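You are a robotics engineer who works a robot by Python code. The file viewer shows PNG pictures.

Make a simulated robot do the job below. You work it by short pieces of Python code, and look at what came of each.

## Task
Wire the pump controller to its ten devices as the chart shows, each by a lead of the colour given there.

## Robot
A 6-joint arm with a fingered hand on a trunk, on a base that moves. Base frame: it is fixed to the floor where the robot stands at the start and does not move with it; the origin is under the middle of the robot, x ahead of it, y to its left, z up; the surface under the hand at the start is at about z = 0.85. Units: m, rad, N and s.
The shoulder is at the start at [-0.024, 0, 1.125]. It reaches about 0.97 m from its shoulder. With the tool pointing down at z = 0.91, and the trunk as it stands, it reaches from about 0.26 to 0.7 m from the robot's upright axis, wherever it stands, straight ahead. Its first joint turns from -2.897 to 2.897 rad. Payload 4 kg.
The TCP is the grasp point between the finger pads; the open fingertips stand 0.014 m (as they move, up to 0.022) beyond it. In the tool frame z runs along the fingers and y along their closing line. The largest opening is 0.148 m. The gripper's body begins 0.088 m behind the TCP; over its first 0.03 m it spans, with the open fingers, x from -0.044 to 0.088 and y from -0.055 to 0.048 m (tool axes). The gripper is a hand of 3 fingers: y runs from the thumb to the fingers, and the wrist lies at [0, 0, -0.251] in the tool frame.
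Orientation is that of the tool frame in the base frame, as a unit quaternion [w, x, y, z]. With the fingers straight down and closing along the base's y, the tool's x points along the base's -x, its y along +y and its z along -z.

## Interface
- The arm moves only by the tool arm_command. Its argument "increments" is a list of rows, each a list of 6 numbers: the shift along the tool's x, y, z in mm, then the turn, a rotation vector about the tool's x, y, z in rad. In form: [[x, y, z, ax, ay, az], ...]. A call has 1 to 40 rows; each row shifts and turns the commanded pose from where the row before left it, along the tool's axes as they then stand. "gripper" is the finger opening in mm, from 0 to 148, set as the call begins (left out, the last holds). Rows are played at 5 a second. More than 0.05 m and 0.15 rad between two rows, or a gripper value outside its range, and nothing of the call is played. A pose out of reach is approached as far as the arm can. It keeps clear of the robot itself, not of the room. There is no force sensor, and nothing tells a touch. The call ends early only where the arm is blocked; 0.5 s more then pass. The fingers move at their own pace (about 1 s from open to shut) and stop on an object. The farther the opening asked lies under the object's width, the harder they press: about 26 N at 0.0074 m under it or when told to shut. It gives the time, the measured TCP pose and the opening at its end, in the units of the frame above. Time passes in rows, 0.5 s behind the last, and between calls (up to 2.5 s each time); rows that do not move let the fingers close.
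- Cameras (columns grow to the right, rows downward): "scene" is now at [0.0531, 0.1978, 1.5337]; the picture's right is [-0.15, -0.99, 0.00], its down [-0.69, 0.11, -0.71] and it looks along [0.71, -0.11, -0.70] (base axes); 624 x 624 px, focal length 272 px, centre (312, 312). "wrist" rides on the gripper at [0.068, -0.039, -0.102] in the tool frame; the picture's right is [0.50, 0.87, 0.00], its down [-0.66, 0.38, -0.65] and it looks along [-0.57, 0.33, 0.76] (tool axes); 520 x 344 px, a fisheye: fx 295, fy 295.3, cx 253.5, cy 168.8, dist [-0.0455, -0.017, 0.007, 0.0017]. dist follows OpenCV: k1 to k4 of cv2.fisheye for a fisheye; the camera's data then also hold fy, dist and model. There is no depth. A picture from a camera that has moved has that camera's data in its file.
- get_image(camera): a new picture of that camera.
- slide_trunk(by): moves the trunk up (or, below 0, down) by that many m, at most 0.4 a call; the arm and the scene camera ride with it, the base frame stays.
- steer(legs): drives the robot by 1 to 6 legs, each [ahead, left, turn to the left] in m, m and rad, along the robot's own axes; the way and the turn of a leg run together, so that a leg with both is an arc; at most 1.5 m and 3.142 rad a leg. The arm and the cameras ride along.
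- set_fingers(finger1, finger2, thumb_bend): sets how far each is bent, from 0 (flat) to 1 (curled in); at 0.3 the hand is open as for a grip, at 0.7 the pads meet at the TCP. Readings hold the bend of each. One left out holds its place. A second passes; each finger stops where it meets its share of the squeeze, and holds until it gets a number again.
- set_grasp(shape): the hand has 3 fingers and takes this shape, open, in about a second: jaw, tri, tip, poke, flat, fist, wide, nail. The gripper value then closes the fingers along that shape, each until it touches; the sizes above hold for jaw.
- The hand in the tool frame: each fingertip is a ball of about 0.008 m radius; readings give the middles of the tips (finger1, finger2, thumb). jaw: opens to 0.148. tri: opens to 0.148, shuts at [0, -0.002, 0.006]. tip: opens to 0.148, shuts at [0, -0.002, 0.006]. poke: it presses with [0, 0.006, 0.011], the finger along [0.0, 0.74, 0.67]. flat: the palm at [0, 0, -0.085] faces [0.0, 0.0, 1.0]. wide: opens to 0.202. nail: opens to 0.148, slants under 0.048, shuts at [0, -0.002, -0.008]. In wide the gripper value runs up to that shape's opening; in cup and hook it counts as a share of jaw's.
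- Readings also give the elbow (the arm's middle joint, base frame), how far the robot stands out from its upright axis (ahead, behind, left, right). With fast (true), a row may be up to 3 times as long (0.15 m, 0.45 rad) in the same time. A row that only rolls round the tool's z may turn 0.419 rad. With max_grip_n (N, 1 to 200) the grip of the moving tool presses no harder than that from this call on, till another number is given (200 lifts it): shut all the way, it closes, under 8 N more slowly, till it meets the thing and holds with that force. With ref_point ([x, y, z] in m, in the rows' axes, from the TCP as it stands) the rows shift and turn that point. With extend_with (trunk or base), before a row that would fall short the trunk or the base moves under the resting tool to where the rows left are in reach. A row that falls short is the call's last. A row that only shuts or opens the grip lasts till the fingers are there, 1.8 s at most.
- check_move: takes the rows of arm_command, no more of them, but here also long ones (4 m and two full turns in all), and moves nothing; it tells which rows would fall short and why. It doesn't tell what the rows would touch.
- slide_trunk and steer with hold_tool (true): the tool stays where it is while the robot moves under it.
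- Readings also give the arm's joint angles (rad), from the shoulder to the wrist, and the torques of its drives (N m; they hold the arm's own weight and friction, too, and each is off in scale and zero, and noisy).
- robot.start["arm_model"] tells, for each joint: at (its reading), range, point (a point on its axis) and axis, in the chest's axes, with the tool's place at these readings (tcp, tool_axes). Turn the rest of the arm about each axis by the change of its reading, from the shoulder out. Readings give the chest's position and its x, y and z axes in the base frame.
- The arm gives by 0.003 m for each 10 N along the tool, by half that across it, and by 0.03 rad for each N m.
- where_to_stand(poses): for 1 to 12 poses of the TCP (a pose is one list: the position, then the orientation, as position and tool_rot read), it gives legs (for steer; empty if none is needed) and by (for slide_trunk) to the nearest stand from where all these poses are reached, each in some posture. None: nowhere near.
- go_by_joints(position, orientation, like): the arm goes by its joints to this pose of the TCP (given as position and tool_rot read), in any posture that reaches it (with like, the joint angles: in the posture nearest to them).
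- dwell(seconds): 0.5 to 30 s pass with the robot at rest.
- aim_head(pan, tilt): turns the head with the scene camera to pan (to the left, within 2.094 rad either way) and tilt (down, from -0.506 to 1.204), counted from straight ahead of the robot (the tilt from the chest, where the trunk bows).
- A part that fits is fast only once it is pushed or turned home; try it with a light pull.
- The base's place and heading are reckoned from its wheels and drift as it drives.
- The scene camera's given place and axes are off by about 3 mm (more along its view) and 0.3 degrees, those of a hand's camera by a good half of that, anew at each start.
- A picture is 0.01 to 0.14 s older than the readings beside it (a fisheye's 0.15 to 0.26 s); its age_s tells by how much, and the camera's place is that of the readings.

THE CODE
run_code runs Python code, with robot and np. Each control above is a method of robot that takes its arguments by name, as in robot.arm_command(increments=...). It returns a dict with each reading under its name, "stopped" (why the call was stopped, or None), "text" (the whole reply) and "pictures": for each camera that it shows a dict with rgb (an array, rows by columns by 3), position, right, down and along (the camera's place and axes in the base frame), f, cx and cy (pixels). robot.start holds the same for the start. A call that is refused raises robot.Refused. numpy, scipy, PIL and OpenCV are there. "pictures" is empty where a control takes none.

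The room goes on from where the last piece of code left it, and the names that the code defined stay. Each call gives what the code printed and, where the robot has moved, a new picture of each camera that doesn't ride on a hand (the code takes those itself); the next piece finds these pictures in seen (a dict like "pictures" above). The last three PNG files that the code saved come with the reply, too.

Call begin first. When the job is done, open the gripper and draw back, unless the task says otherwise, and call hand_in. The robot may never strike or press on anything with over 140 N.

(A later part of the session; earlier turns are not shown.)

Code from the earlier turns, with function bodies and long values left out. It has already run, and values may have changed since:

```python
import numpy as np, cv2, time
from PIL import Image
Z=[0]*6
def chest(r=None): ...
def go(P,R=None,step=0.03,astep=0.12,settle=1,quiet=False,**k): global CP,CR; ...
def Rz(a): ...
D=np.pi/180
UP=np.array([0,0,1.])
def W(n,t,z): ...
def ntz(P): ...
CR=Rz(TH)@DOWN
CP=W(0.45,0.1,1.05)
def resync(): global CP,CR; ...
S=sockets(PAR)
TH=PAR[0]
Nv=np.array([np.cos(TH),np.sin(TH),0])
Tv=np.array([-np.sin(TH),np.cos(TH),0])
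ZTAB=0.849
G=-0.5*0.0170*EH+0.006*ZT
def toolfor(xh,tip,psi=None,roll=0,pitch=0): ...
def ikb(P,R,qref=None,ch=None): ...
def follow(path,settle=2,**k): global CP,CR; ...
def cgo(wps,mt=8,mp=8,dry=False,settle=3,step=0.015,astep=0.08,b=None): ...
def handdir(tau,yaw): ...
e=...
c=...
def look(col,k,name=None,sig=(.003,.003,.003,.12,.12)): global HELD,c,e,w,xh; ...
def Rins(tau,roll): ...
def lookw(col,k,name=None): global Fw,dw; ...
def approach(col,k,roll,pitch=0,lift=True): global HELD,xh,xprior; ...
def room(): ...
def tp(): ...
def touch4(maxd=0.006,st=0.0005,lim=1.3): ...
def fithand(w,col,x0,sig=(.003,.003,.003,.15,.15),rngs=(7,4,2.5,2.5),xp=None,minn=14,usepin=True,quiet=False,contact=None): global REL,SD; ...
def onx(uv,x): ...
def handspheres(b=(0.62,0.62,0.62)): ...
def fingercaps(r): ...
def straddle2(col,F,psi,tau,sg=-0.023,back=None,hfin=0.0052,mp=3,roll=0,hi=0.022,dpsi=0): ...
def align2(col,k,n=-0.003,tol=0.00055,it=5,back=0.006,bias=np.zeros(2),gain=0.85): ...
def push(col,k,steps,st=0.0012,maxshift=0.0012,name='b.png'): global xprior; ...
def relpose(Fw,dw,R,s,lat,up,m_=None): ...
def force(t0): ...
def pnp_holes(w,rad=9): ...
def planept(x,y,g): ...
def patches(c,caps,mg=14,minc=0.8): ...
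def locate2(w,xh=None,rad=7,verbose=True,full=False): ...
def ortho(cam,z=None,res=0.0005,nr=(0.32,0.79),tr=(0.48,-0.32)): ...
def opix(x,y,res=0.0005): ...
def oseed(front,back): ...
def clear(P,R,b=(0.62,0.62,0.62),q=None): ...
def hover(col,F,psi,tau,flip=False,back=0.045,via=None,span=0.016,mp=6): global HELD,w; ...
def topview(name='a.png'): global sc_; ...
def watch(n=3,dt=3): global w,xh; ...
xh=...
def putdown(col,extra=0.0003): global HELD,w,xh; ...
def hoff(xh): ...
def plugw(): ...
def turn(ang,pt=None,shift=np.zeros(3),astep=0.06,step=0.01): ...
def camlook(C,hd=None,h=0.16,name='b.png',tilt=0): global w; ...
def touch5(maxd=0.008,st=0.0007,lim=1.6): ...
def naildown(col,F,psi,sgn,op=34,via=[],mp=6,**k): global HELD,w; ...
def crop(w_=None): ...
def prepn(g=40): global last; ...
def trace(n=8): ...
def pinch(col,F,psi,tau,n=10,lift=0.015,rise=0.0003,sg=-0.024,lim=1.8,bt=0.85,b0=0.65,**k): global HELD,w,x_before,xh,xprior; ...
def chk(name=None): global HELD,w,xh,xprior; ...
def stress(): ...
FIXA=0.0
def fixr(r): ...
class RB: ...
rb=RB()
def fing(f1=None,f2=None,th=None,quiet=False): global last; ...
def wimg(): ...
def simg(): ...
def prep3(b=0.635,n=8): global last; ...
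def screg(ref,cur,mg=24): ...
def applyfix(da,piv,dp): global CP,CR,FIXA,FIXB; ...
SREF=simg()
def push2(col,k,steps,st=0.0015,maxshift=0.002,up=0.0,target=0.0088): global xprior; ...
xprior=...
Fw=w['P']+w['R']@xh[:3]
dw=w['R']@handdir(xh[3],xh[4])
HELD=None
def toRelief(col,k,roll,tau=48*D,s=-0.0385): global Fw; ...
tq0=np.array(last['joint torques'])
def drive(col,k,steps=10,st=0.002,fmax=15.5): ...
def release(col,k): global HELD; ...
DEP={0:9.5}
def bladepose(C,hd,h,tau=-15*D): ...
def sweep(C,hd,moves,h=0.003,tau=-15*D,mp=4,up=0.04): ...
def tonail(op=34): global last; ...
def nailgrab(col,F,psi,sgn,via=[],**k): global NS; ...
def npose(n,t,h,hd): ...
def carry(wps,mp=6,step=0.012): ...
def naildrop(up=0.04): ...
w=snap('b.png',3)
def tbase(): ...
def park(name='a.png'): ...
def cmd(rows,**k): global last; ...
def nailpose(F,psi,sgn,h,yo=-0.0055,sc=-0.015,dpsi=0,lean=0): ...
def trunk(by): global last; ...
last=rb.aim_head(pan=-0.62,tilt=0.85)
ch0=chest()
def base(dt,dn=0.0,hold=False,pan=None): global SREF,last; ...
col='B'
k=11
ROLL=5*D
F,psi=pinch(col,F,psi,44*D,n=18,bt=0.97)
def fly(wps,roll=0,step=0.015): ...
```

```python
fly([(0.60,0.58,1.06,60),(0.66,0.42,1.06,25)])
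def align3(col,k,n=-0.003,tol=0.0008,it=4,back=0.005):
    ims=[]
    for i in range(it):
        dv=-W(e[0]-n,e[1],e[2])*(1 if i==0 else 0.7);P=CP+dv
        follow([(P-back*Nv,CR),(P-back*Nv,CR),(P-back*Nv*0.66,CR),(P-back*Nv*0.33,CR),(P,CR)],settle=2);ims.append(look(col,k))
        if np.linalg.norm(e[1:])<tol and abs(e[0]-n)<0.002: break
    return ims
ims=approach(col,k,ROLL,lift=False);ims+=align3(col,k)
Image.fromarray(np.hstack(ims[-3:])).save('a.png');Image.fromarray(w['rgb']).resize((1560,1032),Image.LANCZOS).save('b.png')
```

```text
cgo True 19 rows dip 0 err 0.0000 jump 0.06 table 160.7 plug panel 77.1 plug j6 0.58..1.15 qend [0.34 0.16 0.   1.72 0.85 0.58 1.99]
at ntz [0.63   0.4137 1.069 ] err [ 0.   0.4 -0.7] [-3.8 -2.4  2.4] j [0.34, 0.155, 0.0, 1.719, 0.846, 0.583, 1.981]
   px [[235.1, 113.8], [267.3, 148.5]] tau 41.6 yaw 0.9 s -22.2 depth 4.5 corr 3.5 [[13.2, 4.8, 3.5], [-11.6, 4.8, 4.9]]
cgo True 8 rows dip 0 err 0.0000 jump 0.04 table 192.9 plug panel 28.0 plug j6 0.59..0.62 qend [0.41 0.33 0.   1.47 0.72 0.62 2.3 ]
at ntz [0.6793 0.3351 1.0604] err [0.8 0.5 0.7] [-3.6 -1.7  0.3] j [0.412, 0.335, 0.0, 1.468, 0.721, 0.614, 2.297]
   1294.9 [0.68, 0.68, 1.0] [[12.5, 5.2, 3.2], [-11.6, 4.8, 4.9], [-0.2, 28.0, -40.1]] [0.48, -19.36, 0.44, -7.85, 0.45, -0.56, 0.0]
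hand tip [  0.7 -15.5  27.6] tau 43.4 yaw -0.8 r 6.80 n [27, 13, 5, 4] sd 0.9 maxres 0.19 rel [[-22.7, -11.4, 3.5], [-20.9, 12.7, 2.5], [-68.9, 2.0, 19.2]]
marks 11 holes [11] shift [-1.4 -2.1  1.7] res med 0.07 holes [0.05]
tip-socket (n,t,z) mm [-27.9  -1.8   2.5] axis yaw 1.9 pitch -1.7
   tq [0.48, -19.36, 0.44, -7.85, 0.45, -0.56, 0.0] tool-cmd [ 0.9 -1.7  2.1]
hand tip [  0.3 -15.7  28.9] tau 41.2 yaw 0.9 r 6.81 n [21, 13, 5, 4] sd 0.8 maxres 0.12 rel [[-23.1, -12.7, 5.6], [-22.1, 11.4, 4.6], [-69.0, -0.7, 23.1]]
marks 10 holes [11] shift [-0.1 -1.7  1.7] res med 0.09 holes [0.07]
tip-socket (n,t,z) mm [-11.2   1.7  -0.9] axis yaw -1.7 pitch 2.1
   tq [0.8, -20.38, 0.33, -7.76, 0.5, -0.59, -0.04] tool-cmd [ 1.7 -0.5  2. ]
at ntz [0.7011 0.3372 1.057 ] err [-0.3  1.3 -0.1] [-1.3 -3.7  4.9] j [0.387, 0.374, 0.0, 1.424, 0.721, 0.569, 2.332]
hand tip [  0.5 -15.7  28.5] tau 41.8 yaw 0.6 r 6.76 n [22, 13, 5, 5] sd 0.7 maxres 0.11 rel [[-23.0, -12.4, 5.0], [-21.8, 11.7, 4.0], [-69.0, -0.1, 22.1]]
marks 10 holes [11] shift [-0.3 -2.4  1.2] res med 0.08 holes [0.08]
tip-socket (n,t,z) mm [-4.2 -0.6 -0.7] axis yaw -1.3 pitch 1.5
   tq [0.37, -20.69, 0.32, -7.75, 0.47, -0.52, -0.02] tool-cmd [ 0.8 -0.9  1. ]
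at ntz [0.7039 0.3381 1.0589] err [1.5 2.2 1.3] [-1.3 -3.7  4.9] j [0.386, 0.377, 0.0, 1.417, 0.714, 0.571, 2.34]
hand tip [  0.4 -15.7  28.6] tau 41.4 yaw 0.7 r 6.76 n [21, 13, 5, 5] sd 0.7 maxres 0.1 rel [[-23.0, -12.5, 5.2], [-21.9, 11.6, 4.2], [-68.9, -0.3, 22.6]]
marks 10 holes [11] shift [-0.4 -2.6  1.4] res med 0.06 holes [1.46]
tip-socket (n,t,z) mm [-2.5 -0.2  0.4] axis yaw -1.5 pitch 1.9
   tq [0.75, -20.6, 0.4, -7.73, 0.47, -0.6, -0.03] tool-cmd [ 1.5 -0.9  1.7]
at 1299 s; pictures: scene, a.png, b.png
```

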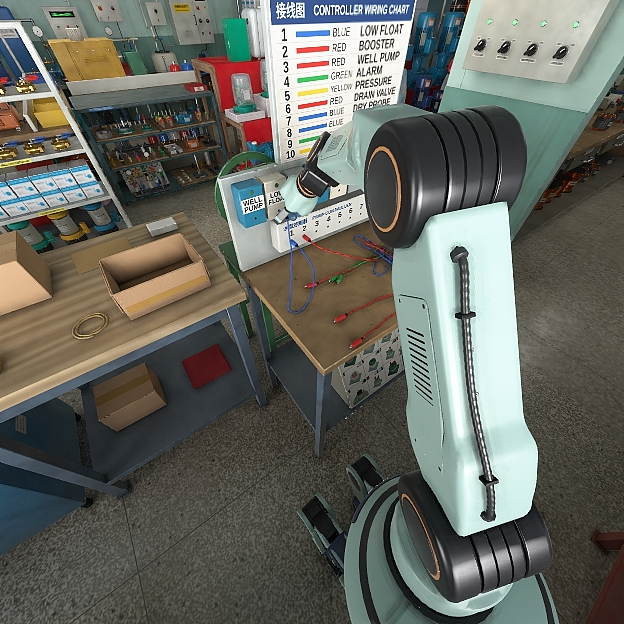

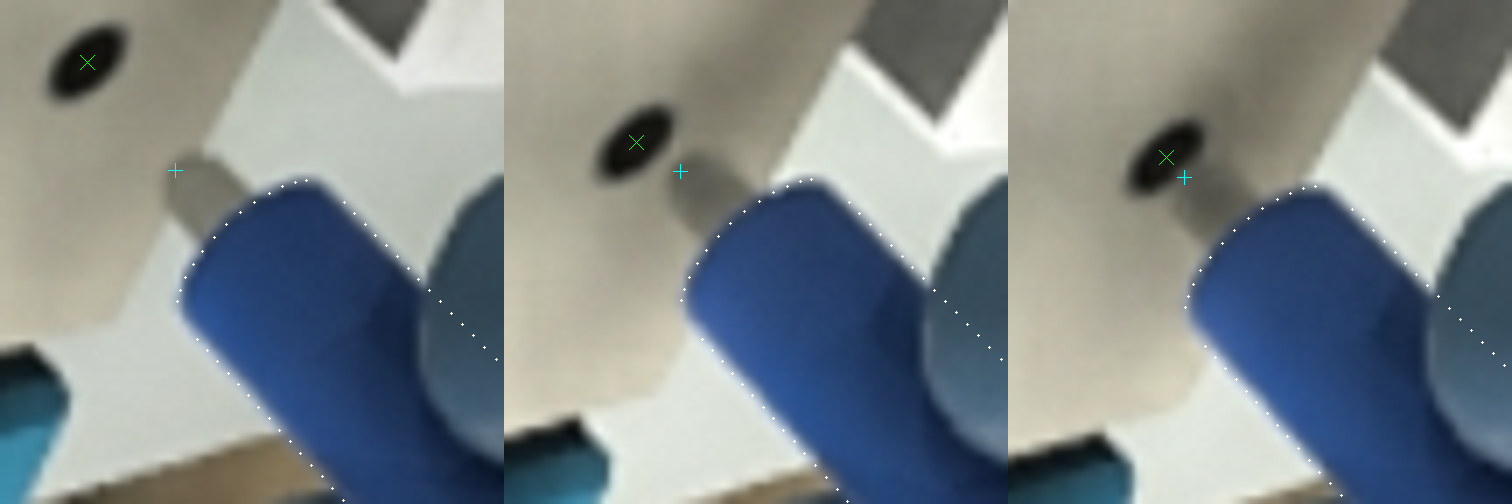

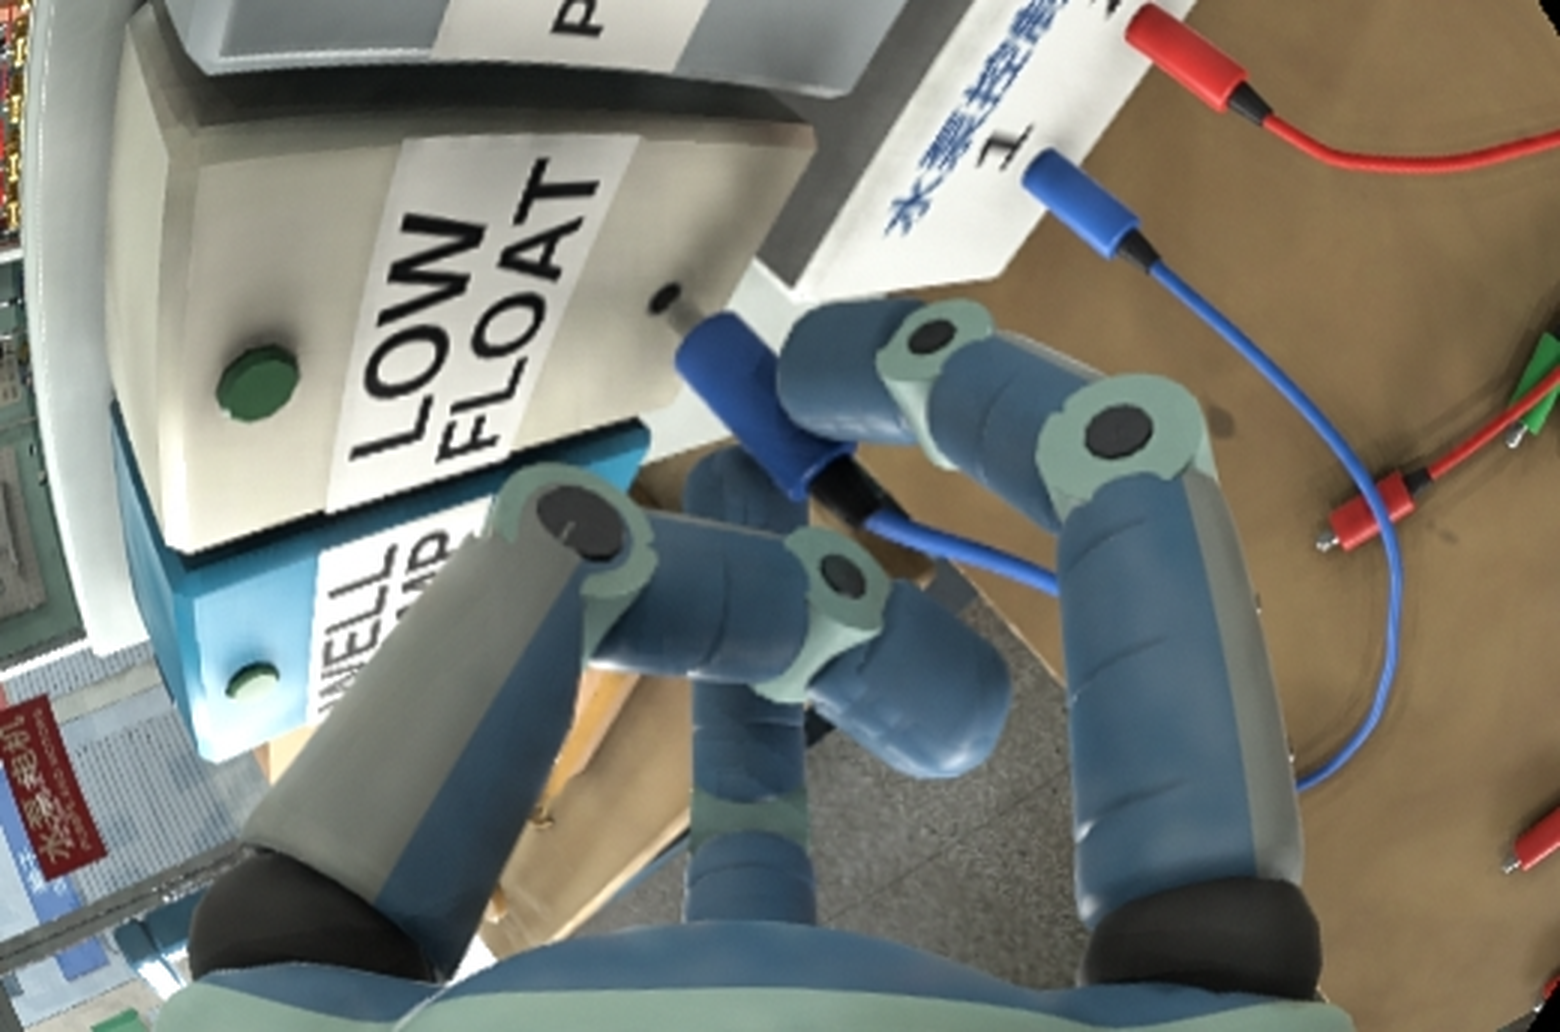

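```python
def start(col,k,steps=8,st=0.0014,maxshift=0.0013,target=0.0045):
    global xprior,tq0
    tq0=np.array(last['joint torques']);ims=[];x0=xh.copy();xprior=xh.copy();ss=[REL[:2,0].mean()]
    for i in range(steps):
        d=ntz(c['R']@handdir(xh[3],xh[4]));up=np.clip(d[2]*0.012,-0.0005,0.0008)*(e[0]>0.0003)
        go(CP+st*Nv+up*UP,step=0.0008,settle=1,quiet=True);ims.append(look(col,k));xprior=xh.copy()
        s_=REL[:2,0].mean();f=force(tq0);print('   F',f,'s %.1f'%(s_*1000))
        if e[0]<0.0005: ss.append(s_)
        if s_-np.median(ss)>maxshift+0.0006 or abs(xh[3]-x0[3])>7*D or e[0]>target: break
    Image.fromarray(np.hstack(ims[-3:])).save('a.png');Image.fromarray(w['rgb']).resize((1560,1032),Image.LANCZOS).save('b.png')
start(col,k)
```

```text
hand tip [  0.7 -15.7  28.1] tau 42.3 yaw 0.3 r 6.73 n [23, 13, 5, 6] sd 0.7 maxres 0.14 rel [[-22.8, -12.0, 4.3], [-21.5, 12.1, 3.3], [-68.9, 0.5, 21.0]]
marks 10 holes [] shift [-0.9 -2.9  1.5] res med 0.04 holes []
tip-socket (n,t,z) mm [-2.  -0.7  0.8] axis yaw -1.0 pitch 1.1
   tq [0.32, -20.1, 0.17, -8.18, 0.46, -0.57, -0.04] tool-cmd [ 1.  -1.2  1.7]
   F [ 0.6  0.3 -0.3] s -22.1
hand tip [  0.6 -16.1  27.7] tau 41.0 yaw 0.2 r 6.76 n [23, 13, 5, 5] sd 0.6 maxres 0.07 rel [[-22.8, -12.1, 4.5], [-21.5, 12.0, 3.5], [-68.5, 0.5, 22.3]]
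marks 10 holes [] shift [-0.5 -2.9  0.5] res med 0.05 holes []
tip-socket (n,t,z) mm [-1.  -0.8  1.3] axis yaw -1.0 pitch 2.4
   tq [0.61, -20.43, 0.16, -8.16, 0.49, -0.55, 0.01] tool-cmd [ 0.6 -1.4  1.7]
   F [0.1 0.3 0.2] s -22.1
hand tip [  0.5 -15.7  27.9] tau 40.2 yaw 0.7 r 6.76 n [26, 13, 5, 4] sd 0.6 maxres 0.08 rel [[-22.5, -12.4, 5.4], [-22.8, 12.3, 2.9], [-68.0, -0.3, 23.8]]
marks 10 holes [] shift [-0.7 -2.   1. ] res med 0.05 holes []
tip-socket (n,t,z) mm [ 0.1 -0.6  1.2] axis yaw -1.6 pitch 3.1
   tq [0.27, -19.78, 0.28, -8.53, 0.55, -0.67, -0.04] tool-cmd [ 0.5 -1.2  2. ]
   F [ 1.7  0.3 -0.4] s -22.6
hand tip [  0.4 -15.   28. ] tau 41.1 yaw 0.5 r 6.75 n [25, 13, 6, 5] sd 0.6 maxres 0.11 rel [[-22.1, -12.4, 5.4], [-22.3, 12.3, 2.9], [-67.8, -0.1, 23.1]]
marks 10 holes [] shift [-0.7 -3.1  0.9] res med 0.06 holes []
tip-socket (n,t,z) mm [ 0.5 -0.7  1.3] axis yaw -1.2 pitch 2.2
   tq [0.34, -20.1, 0.61, -8.47, 0.61, -0.84, -0.01] tool-cmd [-0.1 -1.6  2.6]
   F [ 2.4  0.  -0.3] s -22.2
hand tip [  0.2 -14.3  28.1] tau 41.3 yaw 0.2 r 6.75 n [23, 13, 9, 5] sd 0.6 maxres 0.16 rel [[-21.3, -12.3, 2.5], [-21.9, 12.2, 3.3], [-67.5, 0.1, 23.3]]
marks 10 holes [] shift [-0.4 -2.8  1.4] res med 0.06 holes []
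tip-socket (n,t,z) mm [ 1.3 -0.7  1.2] axis yaw -0.9 pitch 2.0
   tq [0.02, -20.1, 0.21, -9.0, 0.7, -0.94, -0.03] tool-cmd [-0.3 -1.8  2.6]
   F [ 3.4  0.3 -0.1] s -21.6
hand tip [  0.2 -14.   27.8] tau 40.4 yaw 0.4 r 6.78 n [23, 13, 9, 6] sd 0.6 maxres 0.06 rel [[-20.7, -12.3, 3.0], [-21.3, 12.7, 4.1], [-66.7, -0.1, 24.4]]
marks 8 holes [] shift [-0.3 -3.   1.2] res med 0.06 holes []
tip-socket (n,t,z) mm [ 1.9 -0.9  1.4] axis yaw -1.2 pitch 2.9
   tq [-0.26, -20.42, 0.46, -9.29, 0.72, -1.15, 0.05] tool-cmd [-0.7 -1.9  2.4]
   F [4.4 0.  0.1] s -21.0
hand tip [  0.5 -12.9  28.1] tau 42.1 yaw 0.7 r 6.75 n [25, 13, 9, 6] sd 0.6 maxres 0.11 rel [[-21.7, -12.1, 3.2], [-20.9, 12.9, 4.2], [-66.8, -0.2, 23.1]]
marks 8 holes [] shift [-1.3 -3.4  0.9] res med 0.07 holes []
tip-socket (n,t,z) mm [ 2.2 -1.   1.5] axis yaw -1.3 pitch 1.1
   tq [-0.32, -20.24, 0.22, -9.25, 0.77, -1.26, 0.03] tool-cmd [-1.2 -1.8  2.9]
   F [ 5.3 -0.1 -0.2] s -21.3
hand tip [  0.7 -13.2  28.1] tau 39.0 yaw 2.5 r 6.80 n [19, 13, 9, 5] sd 0.5 maxres 0.1 rel [[-21.3, -12.9, 4.7], [-22.5, 10.7, 5.1], [-65.6, -2.3, 27.1]]
marks 8 holes [] shift [-0.8 -2.8  0.5] res med 0.06 holes []
tip-socket (n,t,z) mm [ 3.1 -0.8  1.4] axis yaw -3.3 pitch 4.1
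   tq [-0.08, -20.13, 0.34, -9.56, 0.78, -1.29, -0.01] tool-cmd [-1.9 -1.5  2.3]
   F [ 5.3 -0.2 -0. ] s -21.9
at 1305 s; pictures: scene, a.png, b.png
```

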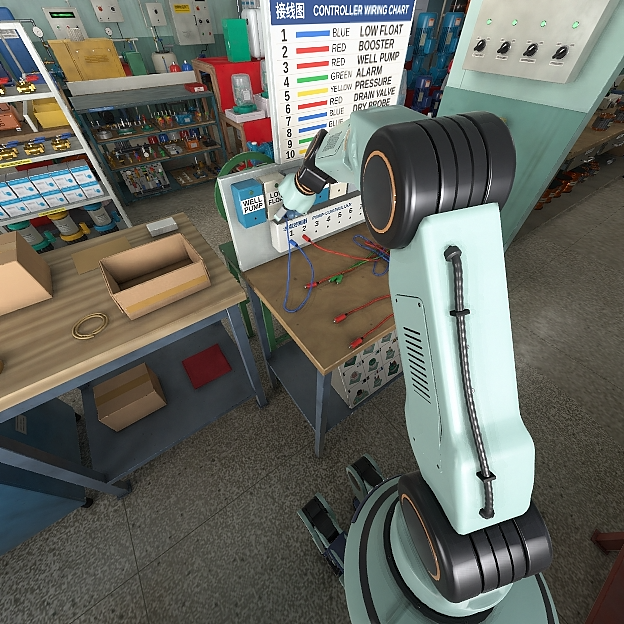

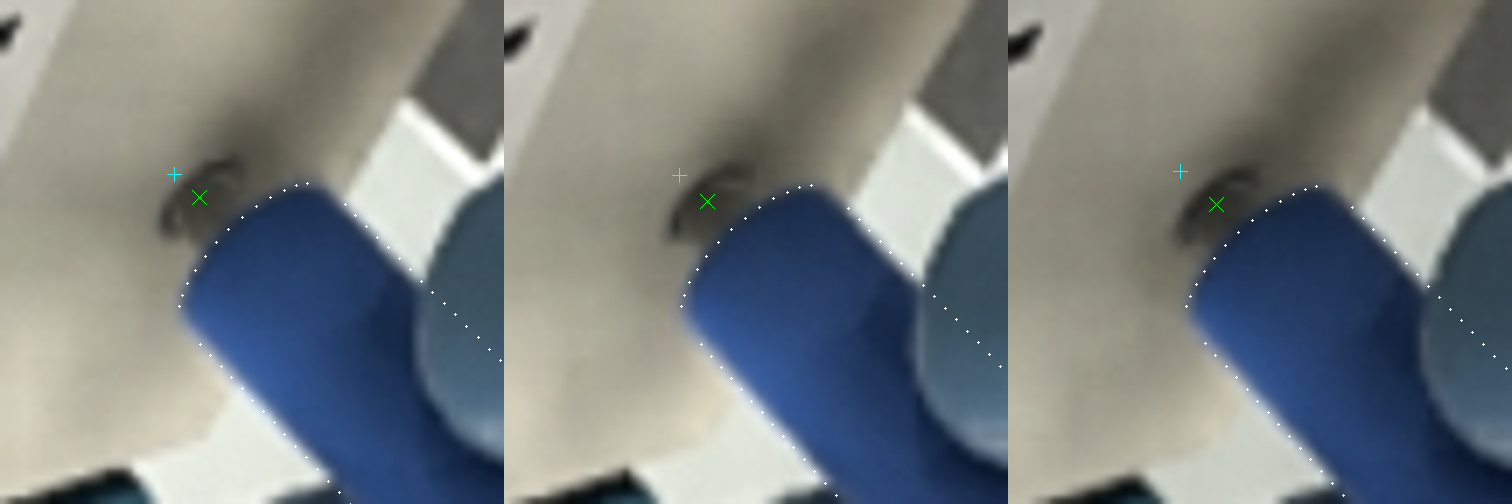

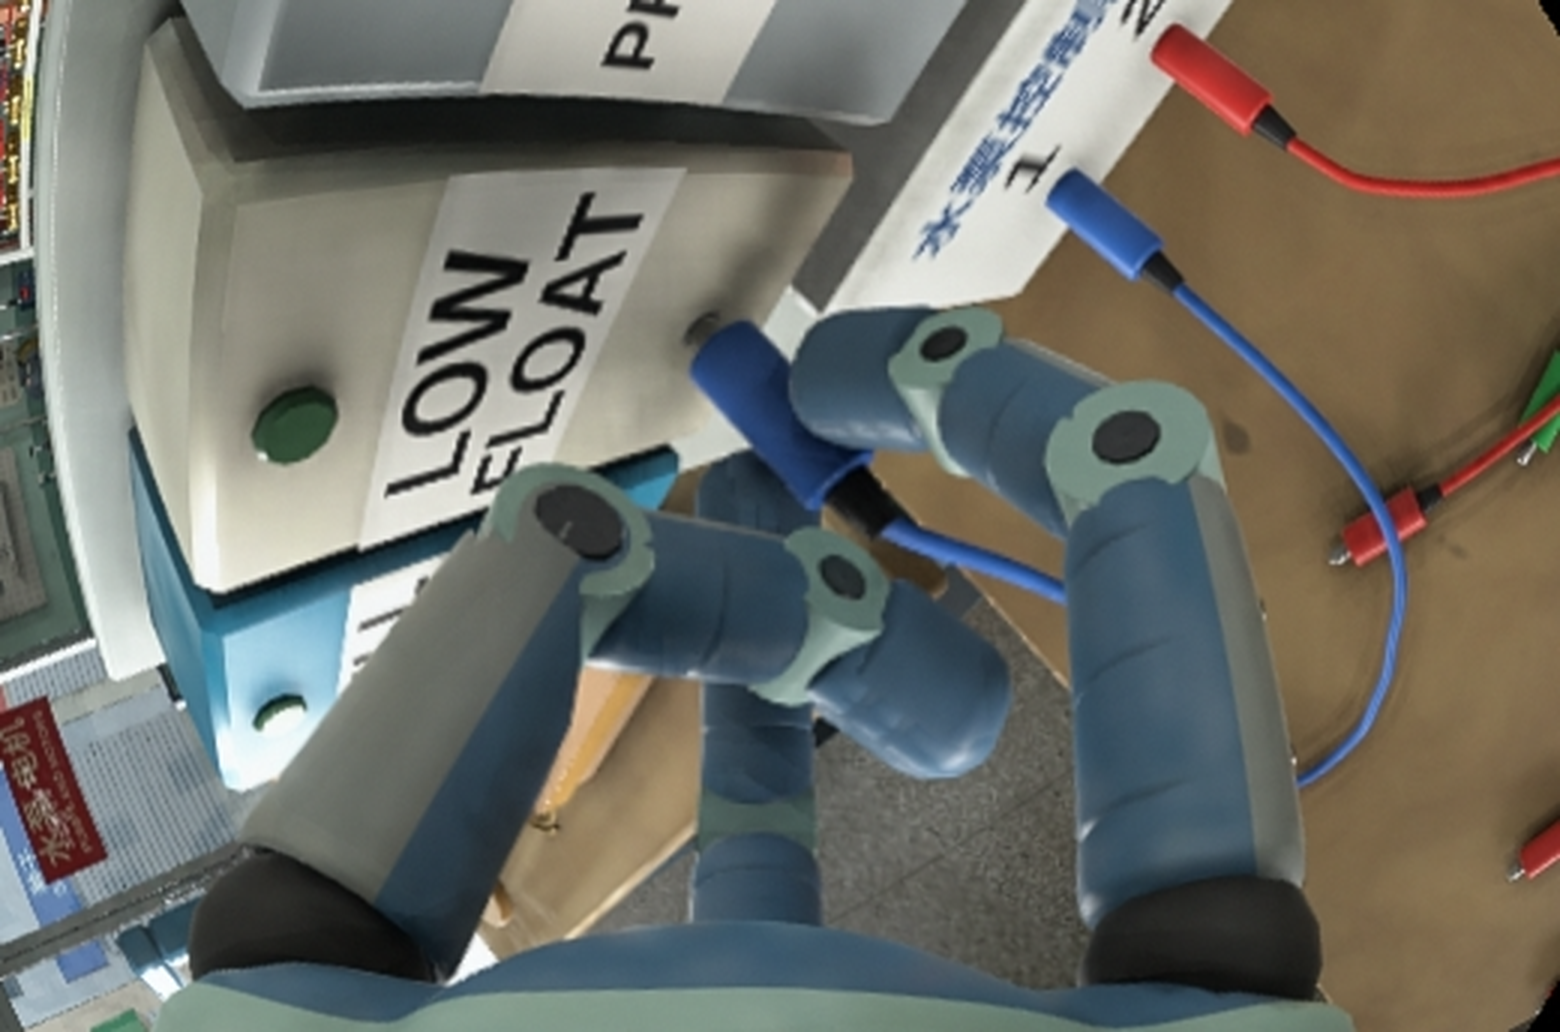

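```python
import inspect,time
def stage2(col,k,roll,steps=9):
    global Fw,dw,HELD,tq0
    Fw=w['P']+w['R']@xh[:3];dw=w['R']@handdir(xh[3],xh[4]);cmd([Z],max_grip_n=16);fing(0.615,0.615,None);HELD=None
    go(CP-0.008*Nv,step=0.004,settle=2,quiet=True);lookw(col,k)
    if e[0]<0.0015 or np.linalg.norm(e[1:])>0.004: raise RuntimeError('plug not in the socket')
    toRelief(col,k,roll)
    tq0=np.array(last['joint torques']);cmd([Z],max_grip_n=16);fing(0.70,0.70,None);cmd([Z]*2);lookw(col,k)
    drive(col,k,steps)
t0_=time.time()
print(ROLL,col,k,e)
stage2(col,k,ROLL)
print(time.time()-t0_)
```

```text
0.08726646259971647 B 11 [ 0.0031 -0.0008  0.0014]
bend [0.61, 0.61, 1.0] [[21.8, 12.7, 6.5], [-21.0, 12.6, 6.0], [-0.3, 28.1, -39.0]] 
hand tip [  0.9 -16.7  30.8] tau 42.3 yaw -0.2 r 6.77 n [48, 13, 9, 5] sd 0.7 maxres 0.11 rel [[-28.9, -20.8, -1.8], [-29.0, 22.0, -1.3], [-70.8, 1.5, 21.5]]
marks 10 holes [] shift [ 0.1 -1.8  0.8] res med 0.07 holes []
tip-socket (n,t,z) mm [ 2.6 -0.7  1.4] axis yaw -0.5 pitch 1.1
   tq [0.36, -20.42, -0.01, -7.61, 0.48, -0.56, -0.03] tool-cmd [ 1.2 -1.1  1.9]
hand tip [ -0.9 -26.   42. ] tau 46.2 yaw 0.7 r 6.79 n [48, 13, 9, 4] sd 1.5 maxres 1.0 rel [[-42.8, -23.3, -3.4], [-43.7, 19.5, -3.0], [-86.6, -1.7, 17.0]]
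marks 11 holes [] shift [-0.4 -2.6  2.2] res med 0.06 holes []
tip-socket (n,t,z) mm [ 2.9 -0.4  0.7] axis yaw -1.1 pitch 1.7
   tq [0.01, -19.73, 0.44, -7.54, 0.5, -0.33, -0.03] tool-cmd [ 0.3 -2.2  2.6]
hand tip [  1.8 -26.6  40.2] tau 45.1 yaw 1.4 r 6.83 n [48, 13, 9, 4] sd 1.5 maxres 1.18 rel [[-41.8, -21.3, -4.0], [-43.1, 21.5, -3.6], [-85.4, -0.3, 17.2]]
marks 11 holes [] shift [ 0.2 -1.9  0.9] res med 0.06 holes []
tip-socket (n,t,z) mm [ 3.6 -0.   0.3] axis yaw -1.8 pitch 2.6
   tq [0.68, -19.26, 0.43, -7.41, 0.48, -0.28, 0.0] tool-cmd [ 0.8 -1.   2.1]
bend [0.67, 0.68, 1.0] [[9.7, 6.0, 7.4], [-10.5, 4.7, 6.4], [-0.3, 28.1, -39.0]] 
hand tip [  1.1 -27.2  42. ] tau 48.7 yaw 3.0 r 6.89 n [44, 13, 6] sd 1.7 maxres 0.05 rel [[-37.0, -9.8, 0.2], [-38.3, 7.0, 0.4], [-88.8, -4.4, 13.0]]
marks 10 holes [] shift [-0.6 -2.2  1.8] res med 0.07 holes []
tip-socket (n,t,z) mm [ 4.2  0.3 -0.2] axis yaw -3.1 pitch -1.1
   tq [-0.26, -19.1, 0.09, -8.75, 0.53, -0.63, 0.04] tool-cmd [-0.5 -1.4  2.3]
hand tip [  0.6 -26.4  41.8] tau 49.2 yaw 2.1 r 6.89 n [44, 13, 5] sd 1.7 maxres 0.01 rel [[-36.4, -9.5, 0.3], [-38.0, 7.4, 1.0], [-89.9, -3.2, 13.6]]
marks 11 holes [] shift [-0.7 -2.3  1.7] res med 0.05 holes []
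tip-socket (n,t,z) mm [ 4.4  0.4 -0.4] axis yaw -2.1 pitch -1.6
   tq [-0.22, -19.47, 0.23, -9.52, 0.88, -0.85, -0.07] tool-cmd [-1.5 -1.   2.8]
   F [ 5.9 -0.2  0.5]
hand tip [ -0.4 -26.3  40.7] tau 47.2 yaw 0.6 r 6.90 n [44, 13, 6] sd 1.6 maxres 0.04 rel [[-36.2, -10.0, -0.6], [-37.7, 7.3, 0.5], [-88.6, -1.6, 16.3]]
marks 11 holes [] shift [-0.8 -3.   0.5] res med 0.06 holes []
tip-socket (n,t,z) mm [ 4.7  0.4 -0.3] axis yaw -0.9 pitch 0.4
   tq [-0.79, -19.75, 0.33, -9.88, 0.93, -1.02, 0.01] tool-cmd [-2.3 -1.3  2.3]
   F [ 7.4 -0.2  0.6]
hand tip [ -1.3 -25.7  40.2] tau 47.0 yaw -1.1 r 6.89 n [42, 13, 5] sd 1.7 maxres 0.11 rel [[-36.5, -9.0, -0.9], [-37.7, 6.5, 0.5], [-86.9, 0.8, 17.7]]
marks 10 holes [] shift [-1.  -2.5  0.4] res med 0.05 holes []
tip-socket (n,t,z) mm [ 5.1  0.5 -0.4] axis yaw 0.8 pitch 0.7
   tq [-1.22, -19.88, 0.38, -11.01, 1.1, -1.16, 0.04] tool-cmd [-3.1 -1.9  2.2]
   F [9.4 0.  1.2]
hand tip [ -0.2 -25.1  39.3] tau 45.8 yaw 0.2 r 6.88 n [41, 13, 4] sd 1.6 maxres 0.03 rel [[-36.4, -8.9, -0.5], [-37.0, 7.3, 1.1], [-85.1, -0.7, 17.2]]
marks 10 holes [] shift [-0.8 -3.1  0.9] res med 0.05 holes []
tip-socket (n,t,z) mm [ 6.   0.3 -0.1] axis yaw -0.7 pitch 1.9
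   tq [-1.96, -19.79, 0.38, -11.01, 1.23, -1.33, -0.04] tool-cmd [-3.2 -1.2  2.4]
   F [11.8  0.2  0.5]
hand tip [ -1.2 -24.2  39.9] tau 47.6 yaw -1.6 r 6.88 n [42, 13, 6, 2] sd 1.7 maxres 1.86 rel [[-36.0, -10.1, -2.0], [-36.6, 7.7, 0.6], [-85.4, 1.2, 15.2]]
marks 10 holes [] shift [-0.7 -2.8  0.9] res med 0.05 holes []
tip-socket (n,t,z) mm [ 8.8  0.5 -0.3] axis yaw 1.3 pitch 0.1
   tq [-1.06, -19.55, 0.4, -11.0, 1.16, -1.29, -0.06] tool-cmd [-2.3 -1.9  2.9]
   F [10.3 -0.2  0.8]
hand tip [ -0.4 -24.4  39.5] tau 47.3 yaw -0.6 r 6.88 n [42, 13, 6, 3] sd 1.6 maxres 1.72 rel [[-35.7, -10.1, -2.2], [-36.6, 7.6, 0.5], [-85.2, 0.4, 15.3]]
marks 10 holes [] shift [-0.4 -2.5  0.5] res med 0.04 holes []
tip-socket (n,t,z) mm [ 9.6  0.4 -0.3] axis yaw 0.3 pitch 0.4
   tq [-1.22, -20.48, 0.23, -10.89, 1.16, -1.35, 0.03] tool-cmd [-3.2 -1.2  2.5]
   F [ 9.8 -0.2  1.5]
hand tip [ -0.3 -23.9  38. ] tau 46.9 yaw -0.4 r 6.84 n [42, 13, 5, 3] sd 1.6 maxres 0.94 rel [[-35.5, -9.7, -2.4], [-36.7, 8.7, -1.0], [-83.6, 0.1, 15.3]]
marks 10 holes [] shift [-1.2 -2.5  1.7] res med 0.05 holes []
tip-socket (n,t,z) mm [ 9.  -0.1  0.4] axis yaw 0.1 pitch 0.6
   tq [-1.25, -19.99, 0.3, -11.32, 1.32, -1.75, -0.01] tool-cmd [-4.3 -1.6  2.7]
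   F [12.9 -0.9  0.8]
hand tip [ -0.7 -23.2  39.2] tau 46.2 yaw 0.3 r 6.90 n [40, 13, 5] sd 1.6 maxres 0.11 rel [[-35.6, -10.4, -0.9], [-37.1, 7.8, 0.9], [-83.8, -1.3, 17.9]]
marks 10 holes [] shift [-1.2 -2.3  1.2] res med 0.05 holes []
tip-socket (n,t,z) mm [10.1  0.6 -0.5] axis yaw -0.6 pitch 1.4
   tq [-1.84, -20.01, 0.34, -12.4, 1.47, -2.01, 0.02] tool-cmd [-5.7 -1.4  3.1]
   F [15.6 -0.9  1.1]
49.21310091018677
at 1321 s; pictures: scene, a.png, b.png
```

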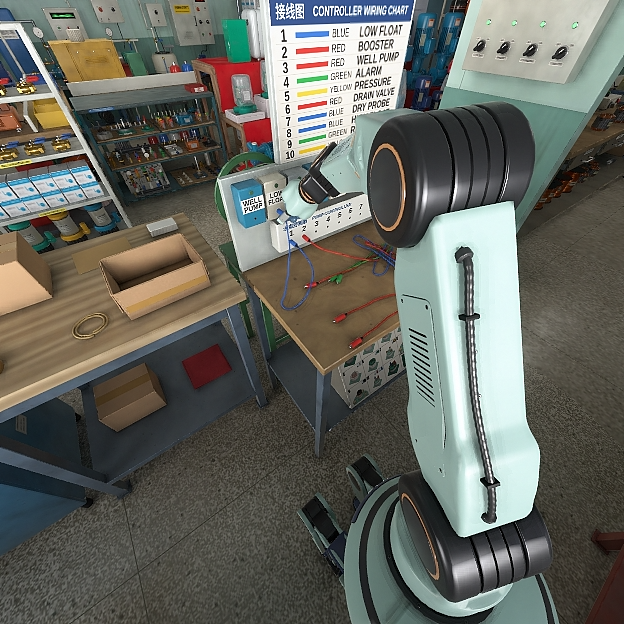

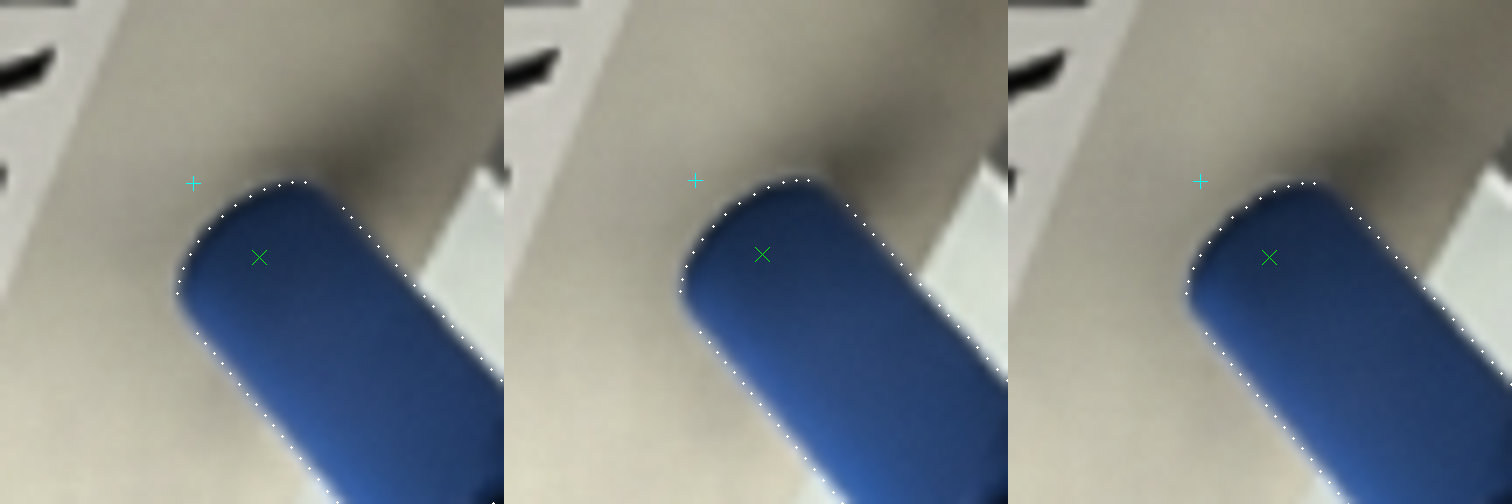

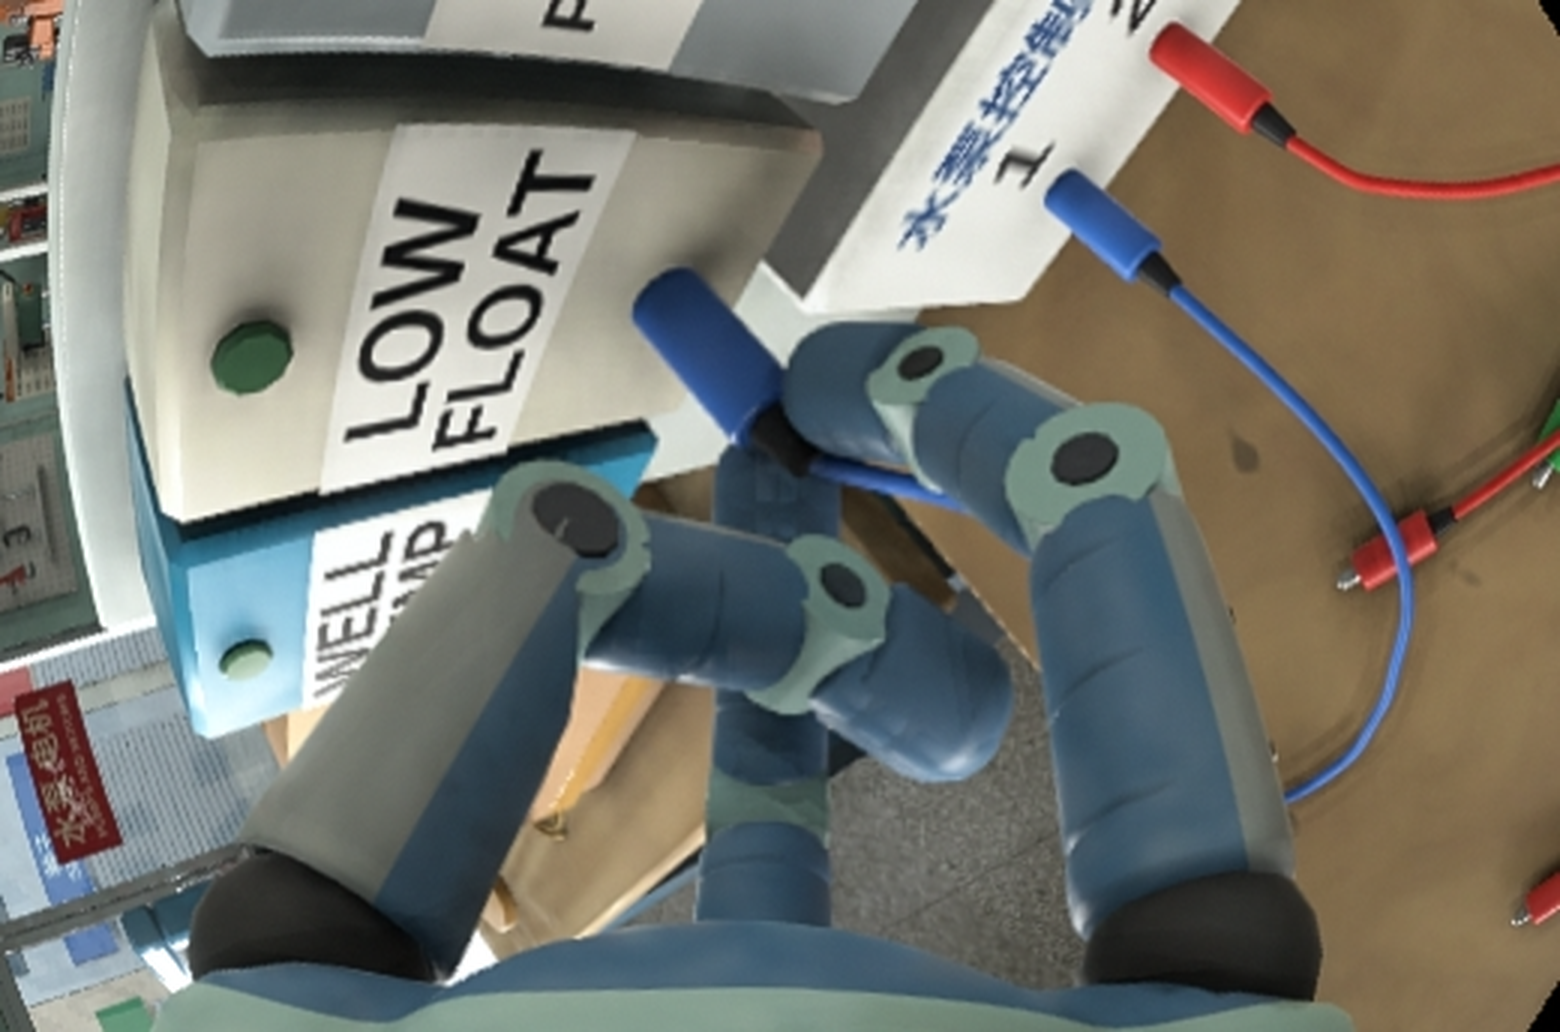

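```python
im=release(col,k);print(DEP)
go(CP+0.10*UP-0.10*Nv,step=0.025,settle=1)
topview()
```

```text
hand tip [ -0.5 -24.1  37.7] tau 47.4 yaw -0.2 r 6.86 n [48, 13, 9, 5] sd 1.5 maxres 1.42 rel [[-38.8, -21.2, -6.2], [-38.1, 21.4, -4.8], [-81.7, 0.1, 12.2]]
marks 10 holes [] shift [-0.4 -2.4  0.8] res med 0.07 holes []
tip-socket (n,t,z) mm [ 9.5  0.2 -0. ] axis yaw -0.1 pitch 0.5
   tq [0.84, -19.53, 0.15, -7.78, 0.41, -0.33, -0.01] tool-cmd [ 1.2 -1.3  1.7]
{0: 9.5, 1: np.float64(9.1), 11: np.float64(9.5)}
at [0.5104 0.4501 1.1891] err mm [-0.2  3.2 -0.5] rot mrad [-2.8  0.3 -2.6] j [0.529, 0.003, 0.0, 1.642, 0.796, 0.728, 2.255]
at 1327 s; pictures: scene, a.png
```

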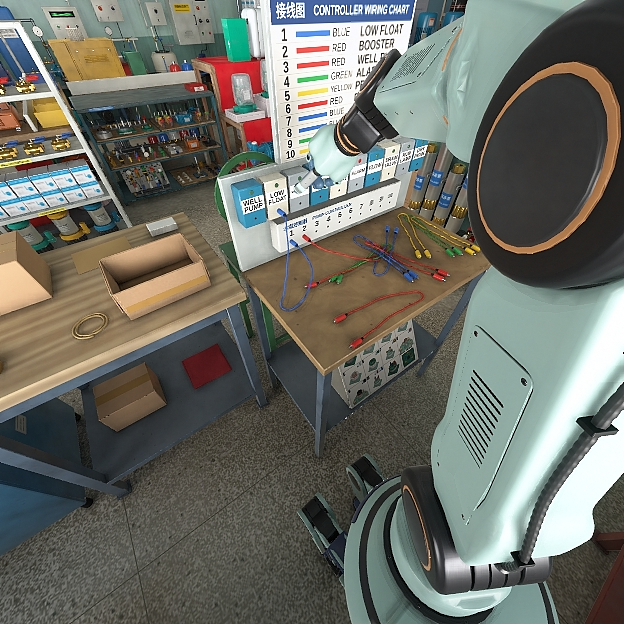

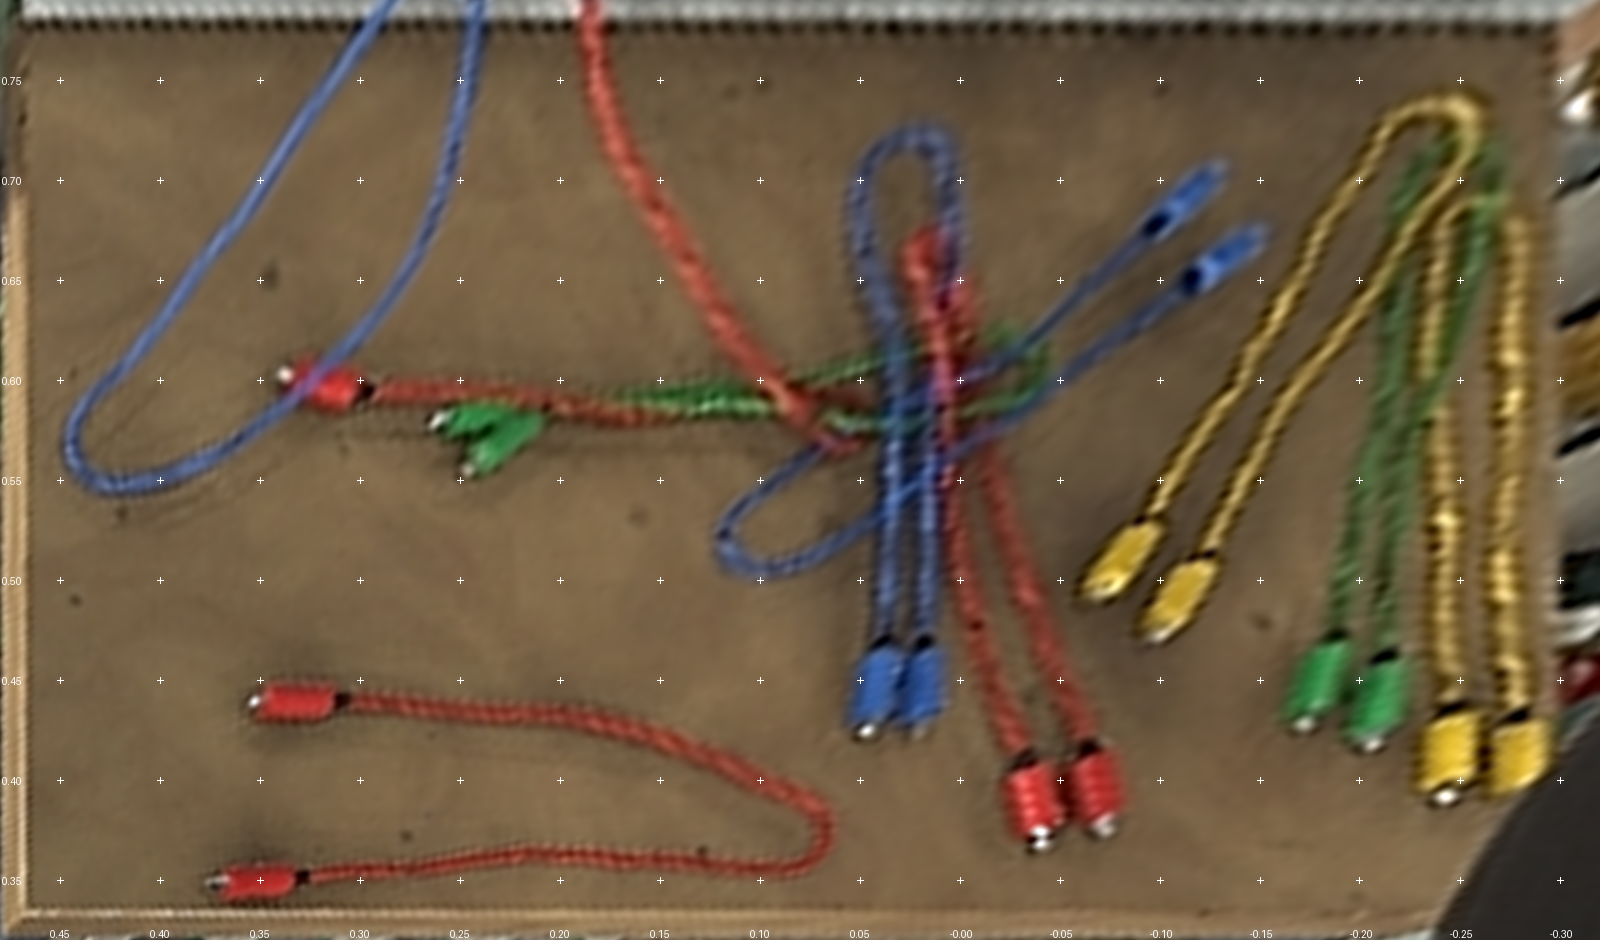

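```python
print(last['trunk travel left (down, up)'],ntz(CP))
```

```text
[-0.188, 0.129] [0.5893 0.3362 1.1896]
at 1327 s; pictures: none, as the robot has not moved
```

```python
camlook(W(0.58,0.20,ZTAB),hd=TH,h=0.20,name='a.png')
camlook(W(0.58,0.04,ZTAB),hd=TH,h=0.19,name='b.png')
```

```text
cgo True 12 rows dip 0 err 0.0000 jump 0.10 table 81.9 tip panel 90.5 wrist j6 0.77..1.31 qend [0.53 0.71 0.   0.96 0.1  1.31 2.6 ]
at ntz [0.5807 0.2086 0.9479] err [1.5 3.1 1.5] [-4.1 -1.8  5.7] j [0.525, 0.703, 0.0, 0.97, 0.093, 1.306, 2.597]
cgo False 7 rows dip 0 err 0.0341 jump 0.30 table 71.9 tip panel 90.7 wrist j6 1.35..1.76 qend [0.72 1.07 0.   0.33 0.12 1.59 2.43]
Traceback (most recent call last):
  File "code198", line 2, in <module>
    camlook(W(0.58,0.04,ZTAB),hd=TH,h=0.19,name='b.png')
    ~~~~~~~^^^^^^^^^^^^^^^^^^^^^^^^^^^^^^^^^^^^^^^^^^^^^
  File "code150", line 9, in camlook
    Pc=C-v*h/abs(v[2]);cgo([(Pc-R@T_tc,R)],step=0.025,astep=0.12,settle=2);w=snap(name,3)
                       ~~~^^^^^^^^^^^^^^^^^^^^^^^^^^^^^^^^^^^^^^^^^^^^^^^^
  File "code30", line 42, in cgo
    if not ok: raise RuntimeError('plan rejected')
               ^^^^^^^^^^^^^^^^^^^^^^^^^^^^^^^^^^^
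RuntimeError: plan rejected
at 1330 s; pictures: scene, a.png
```

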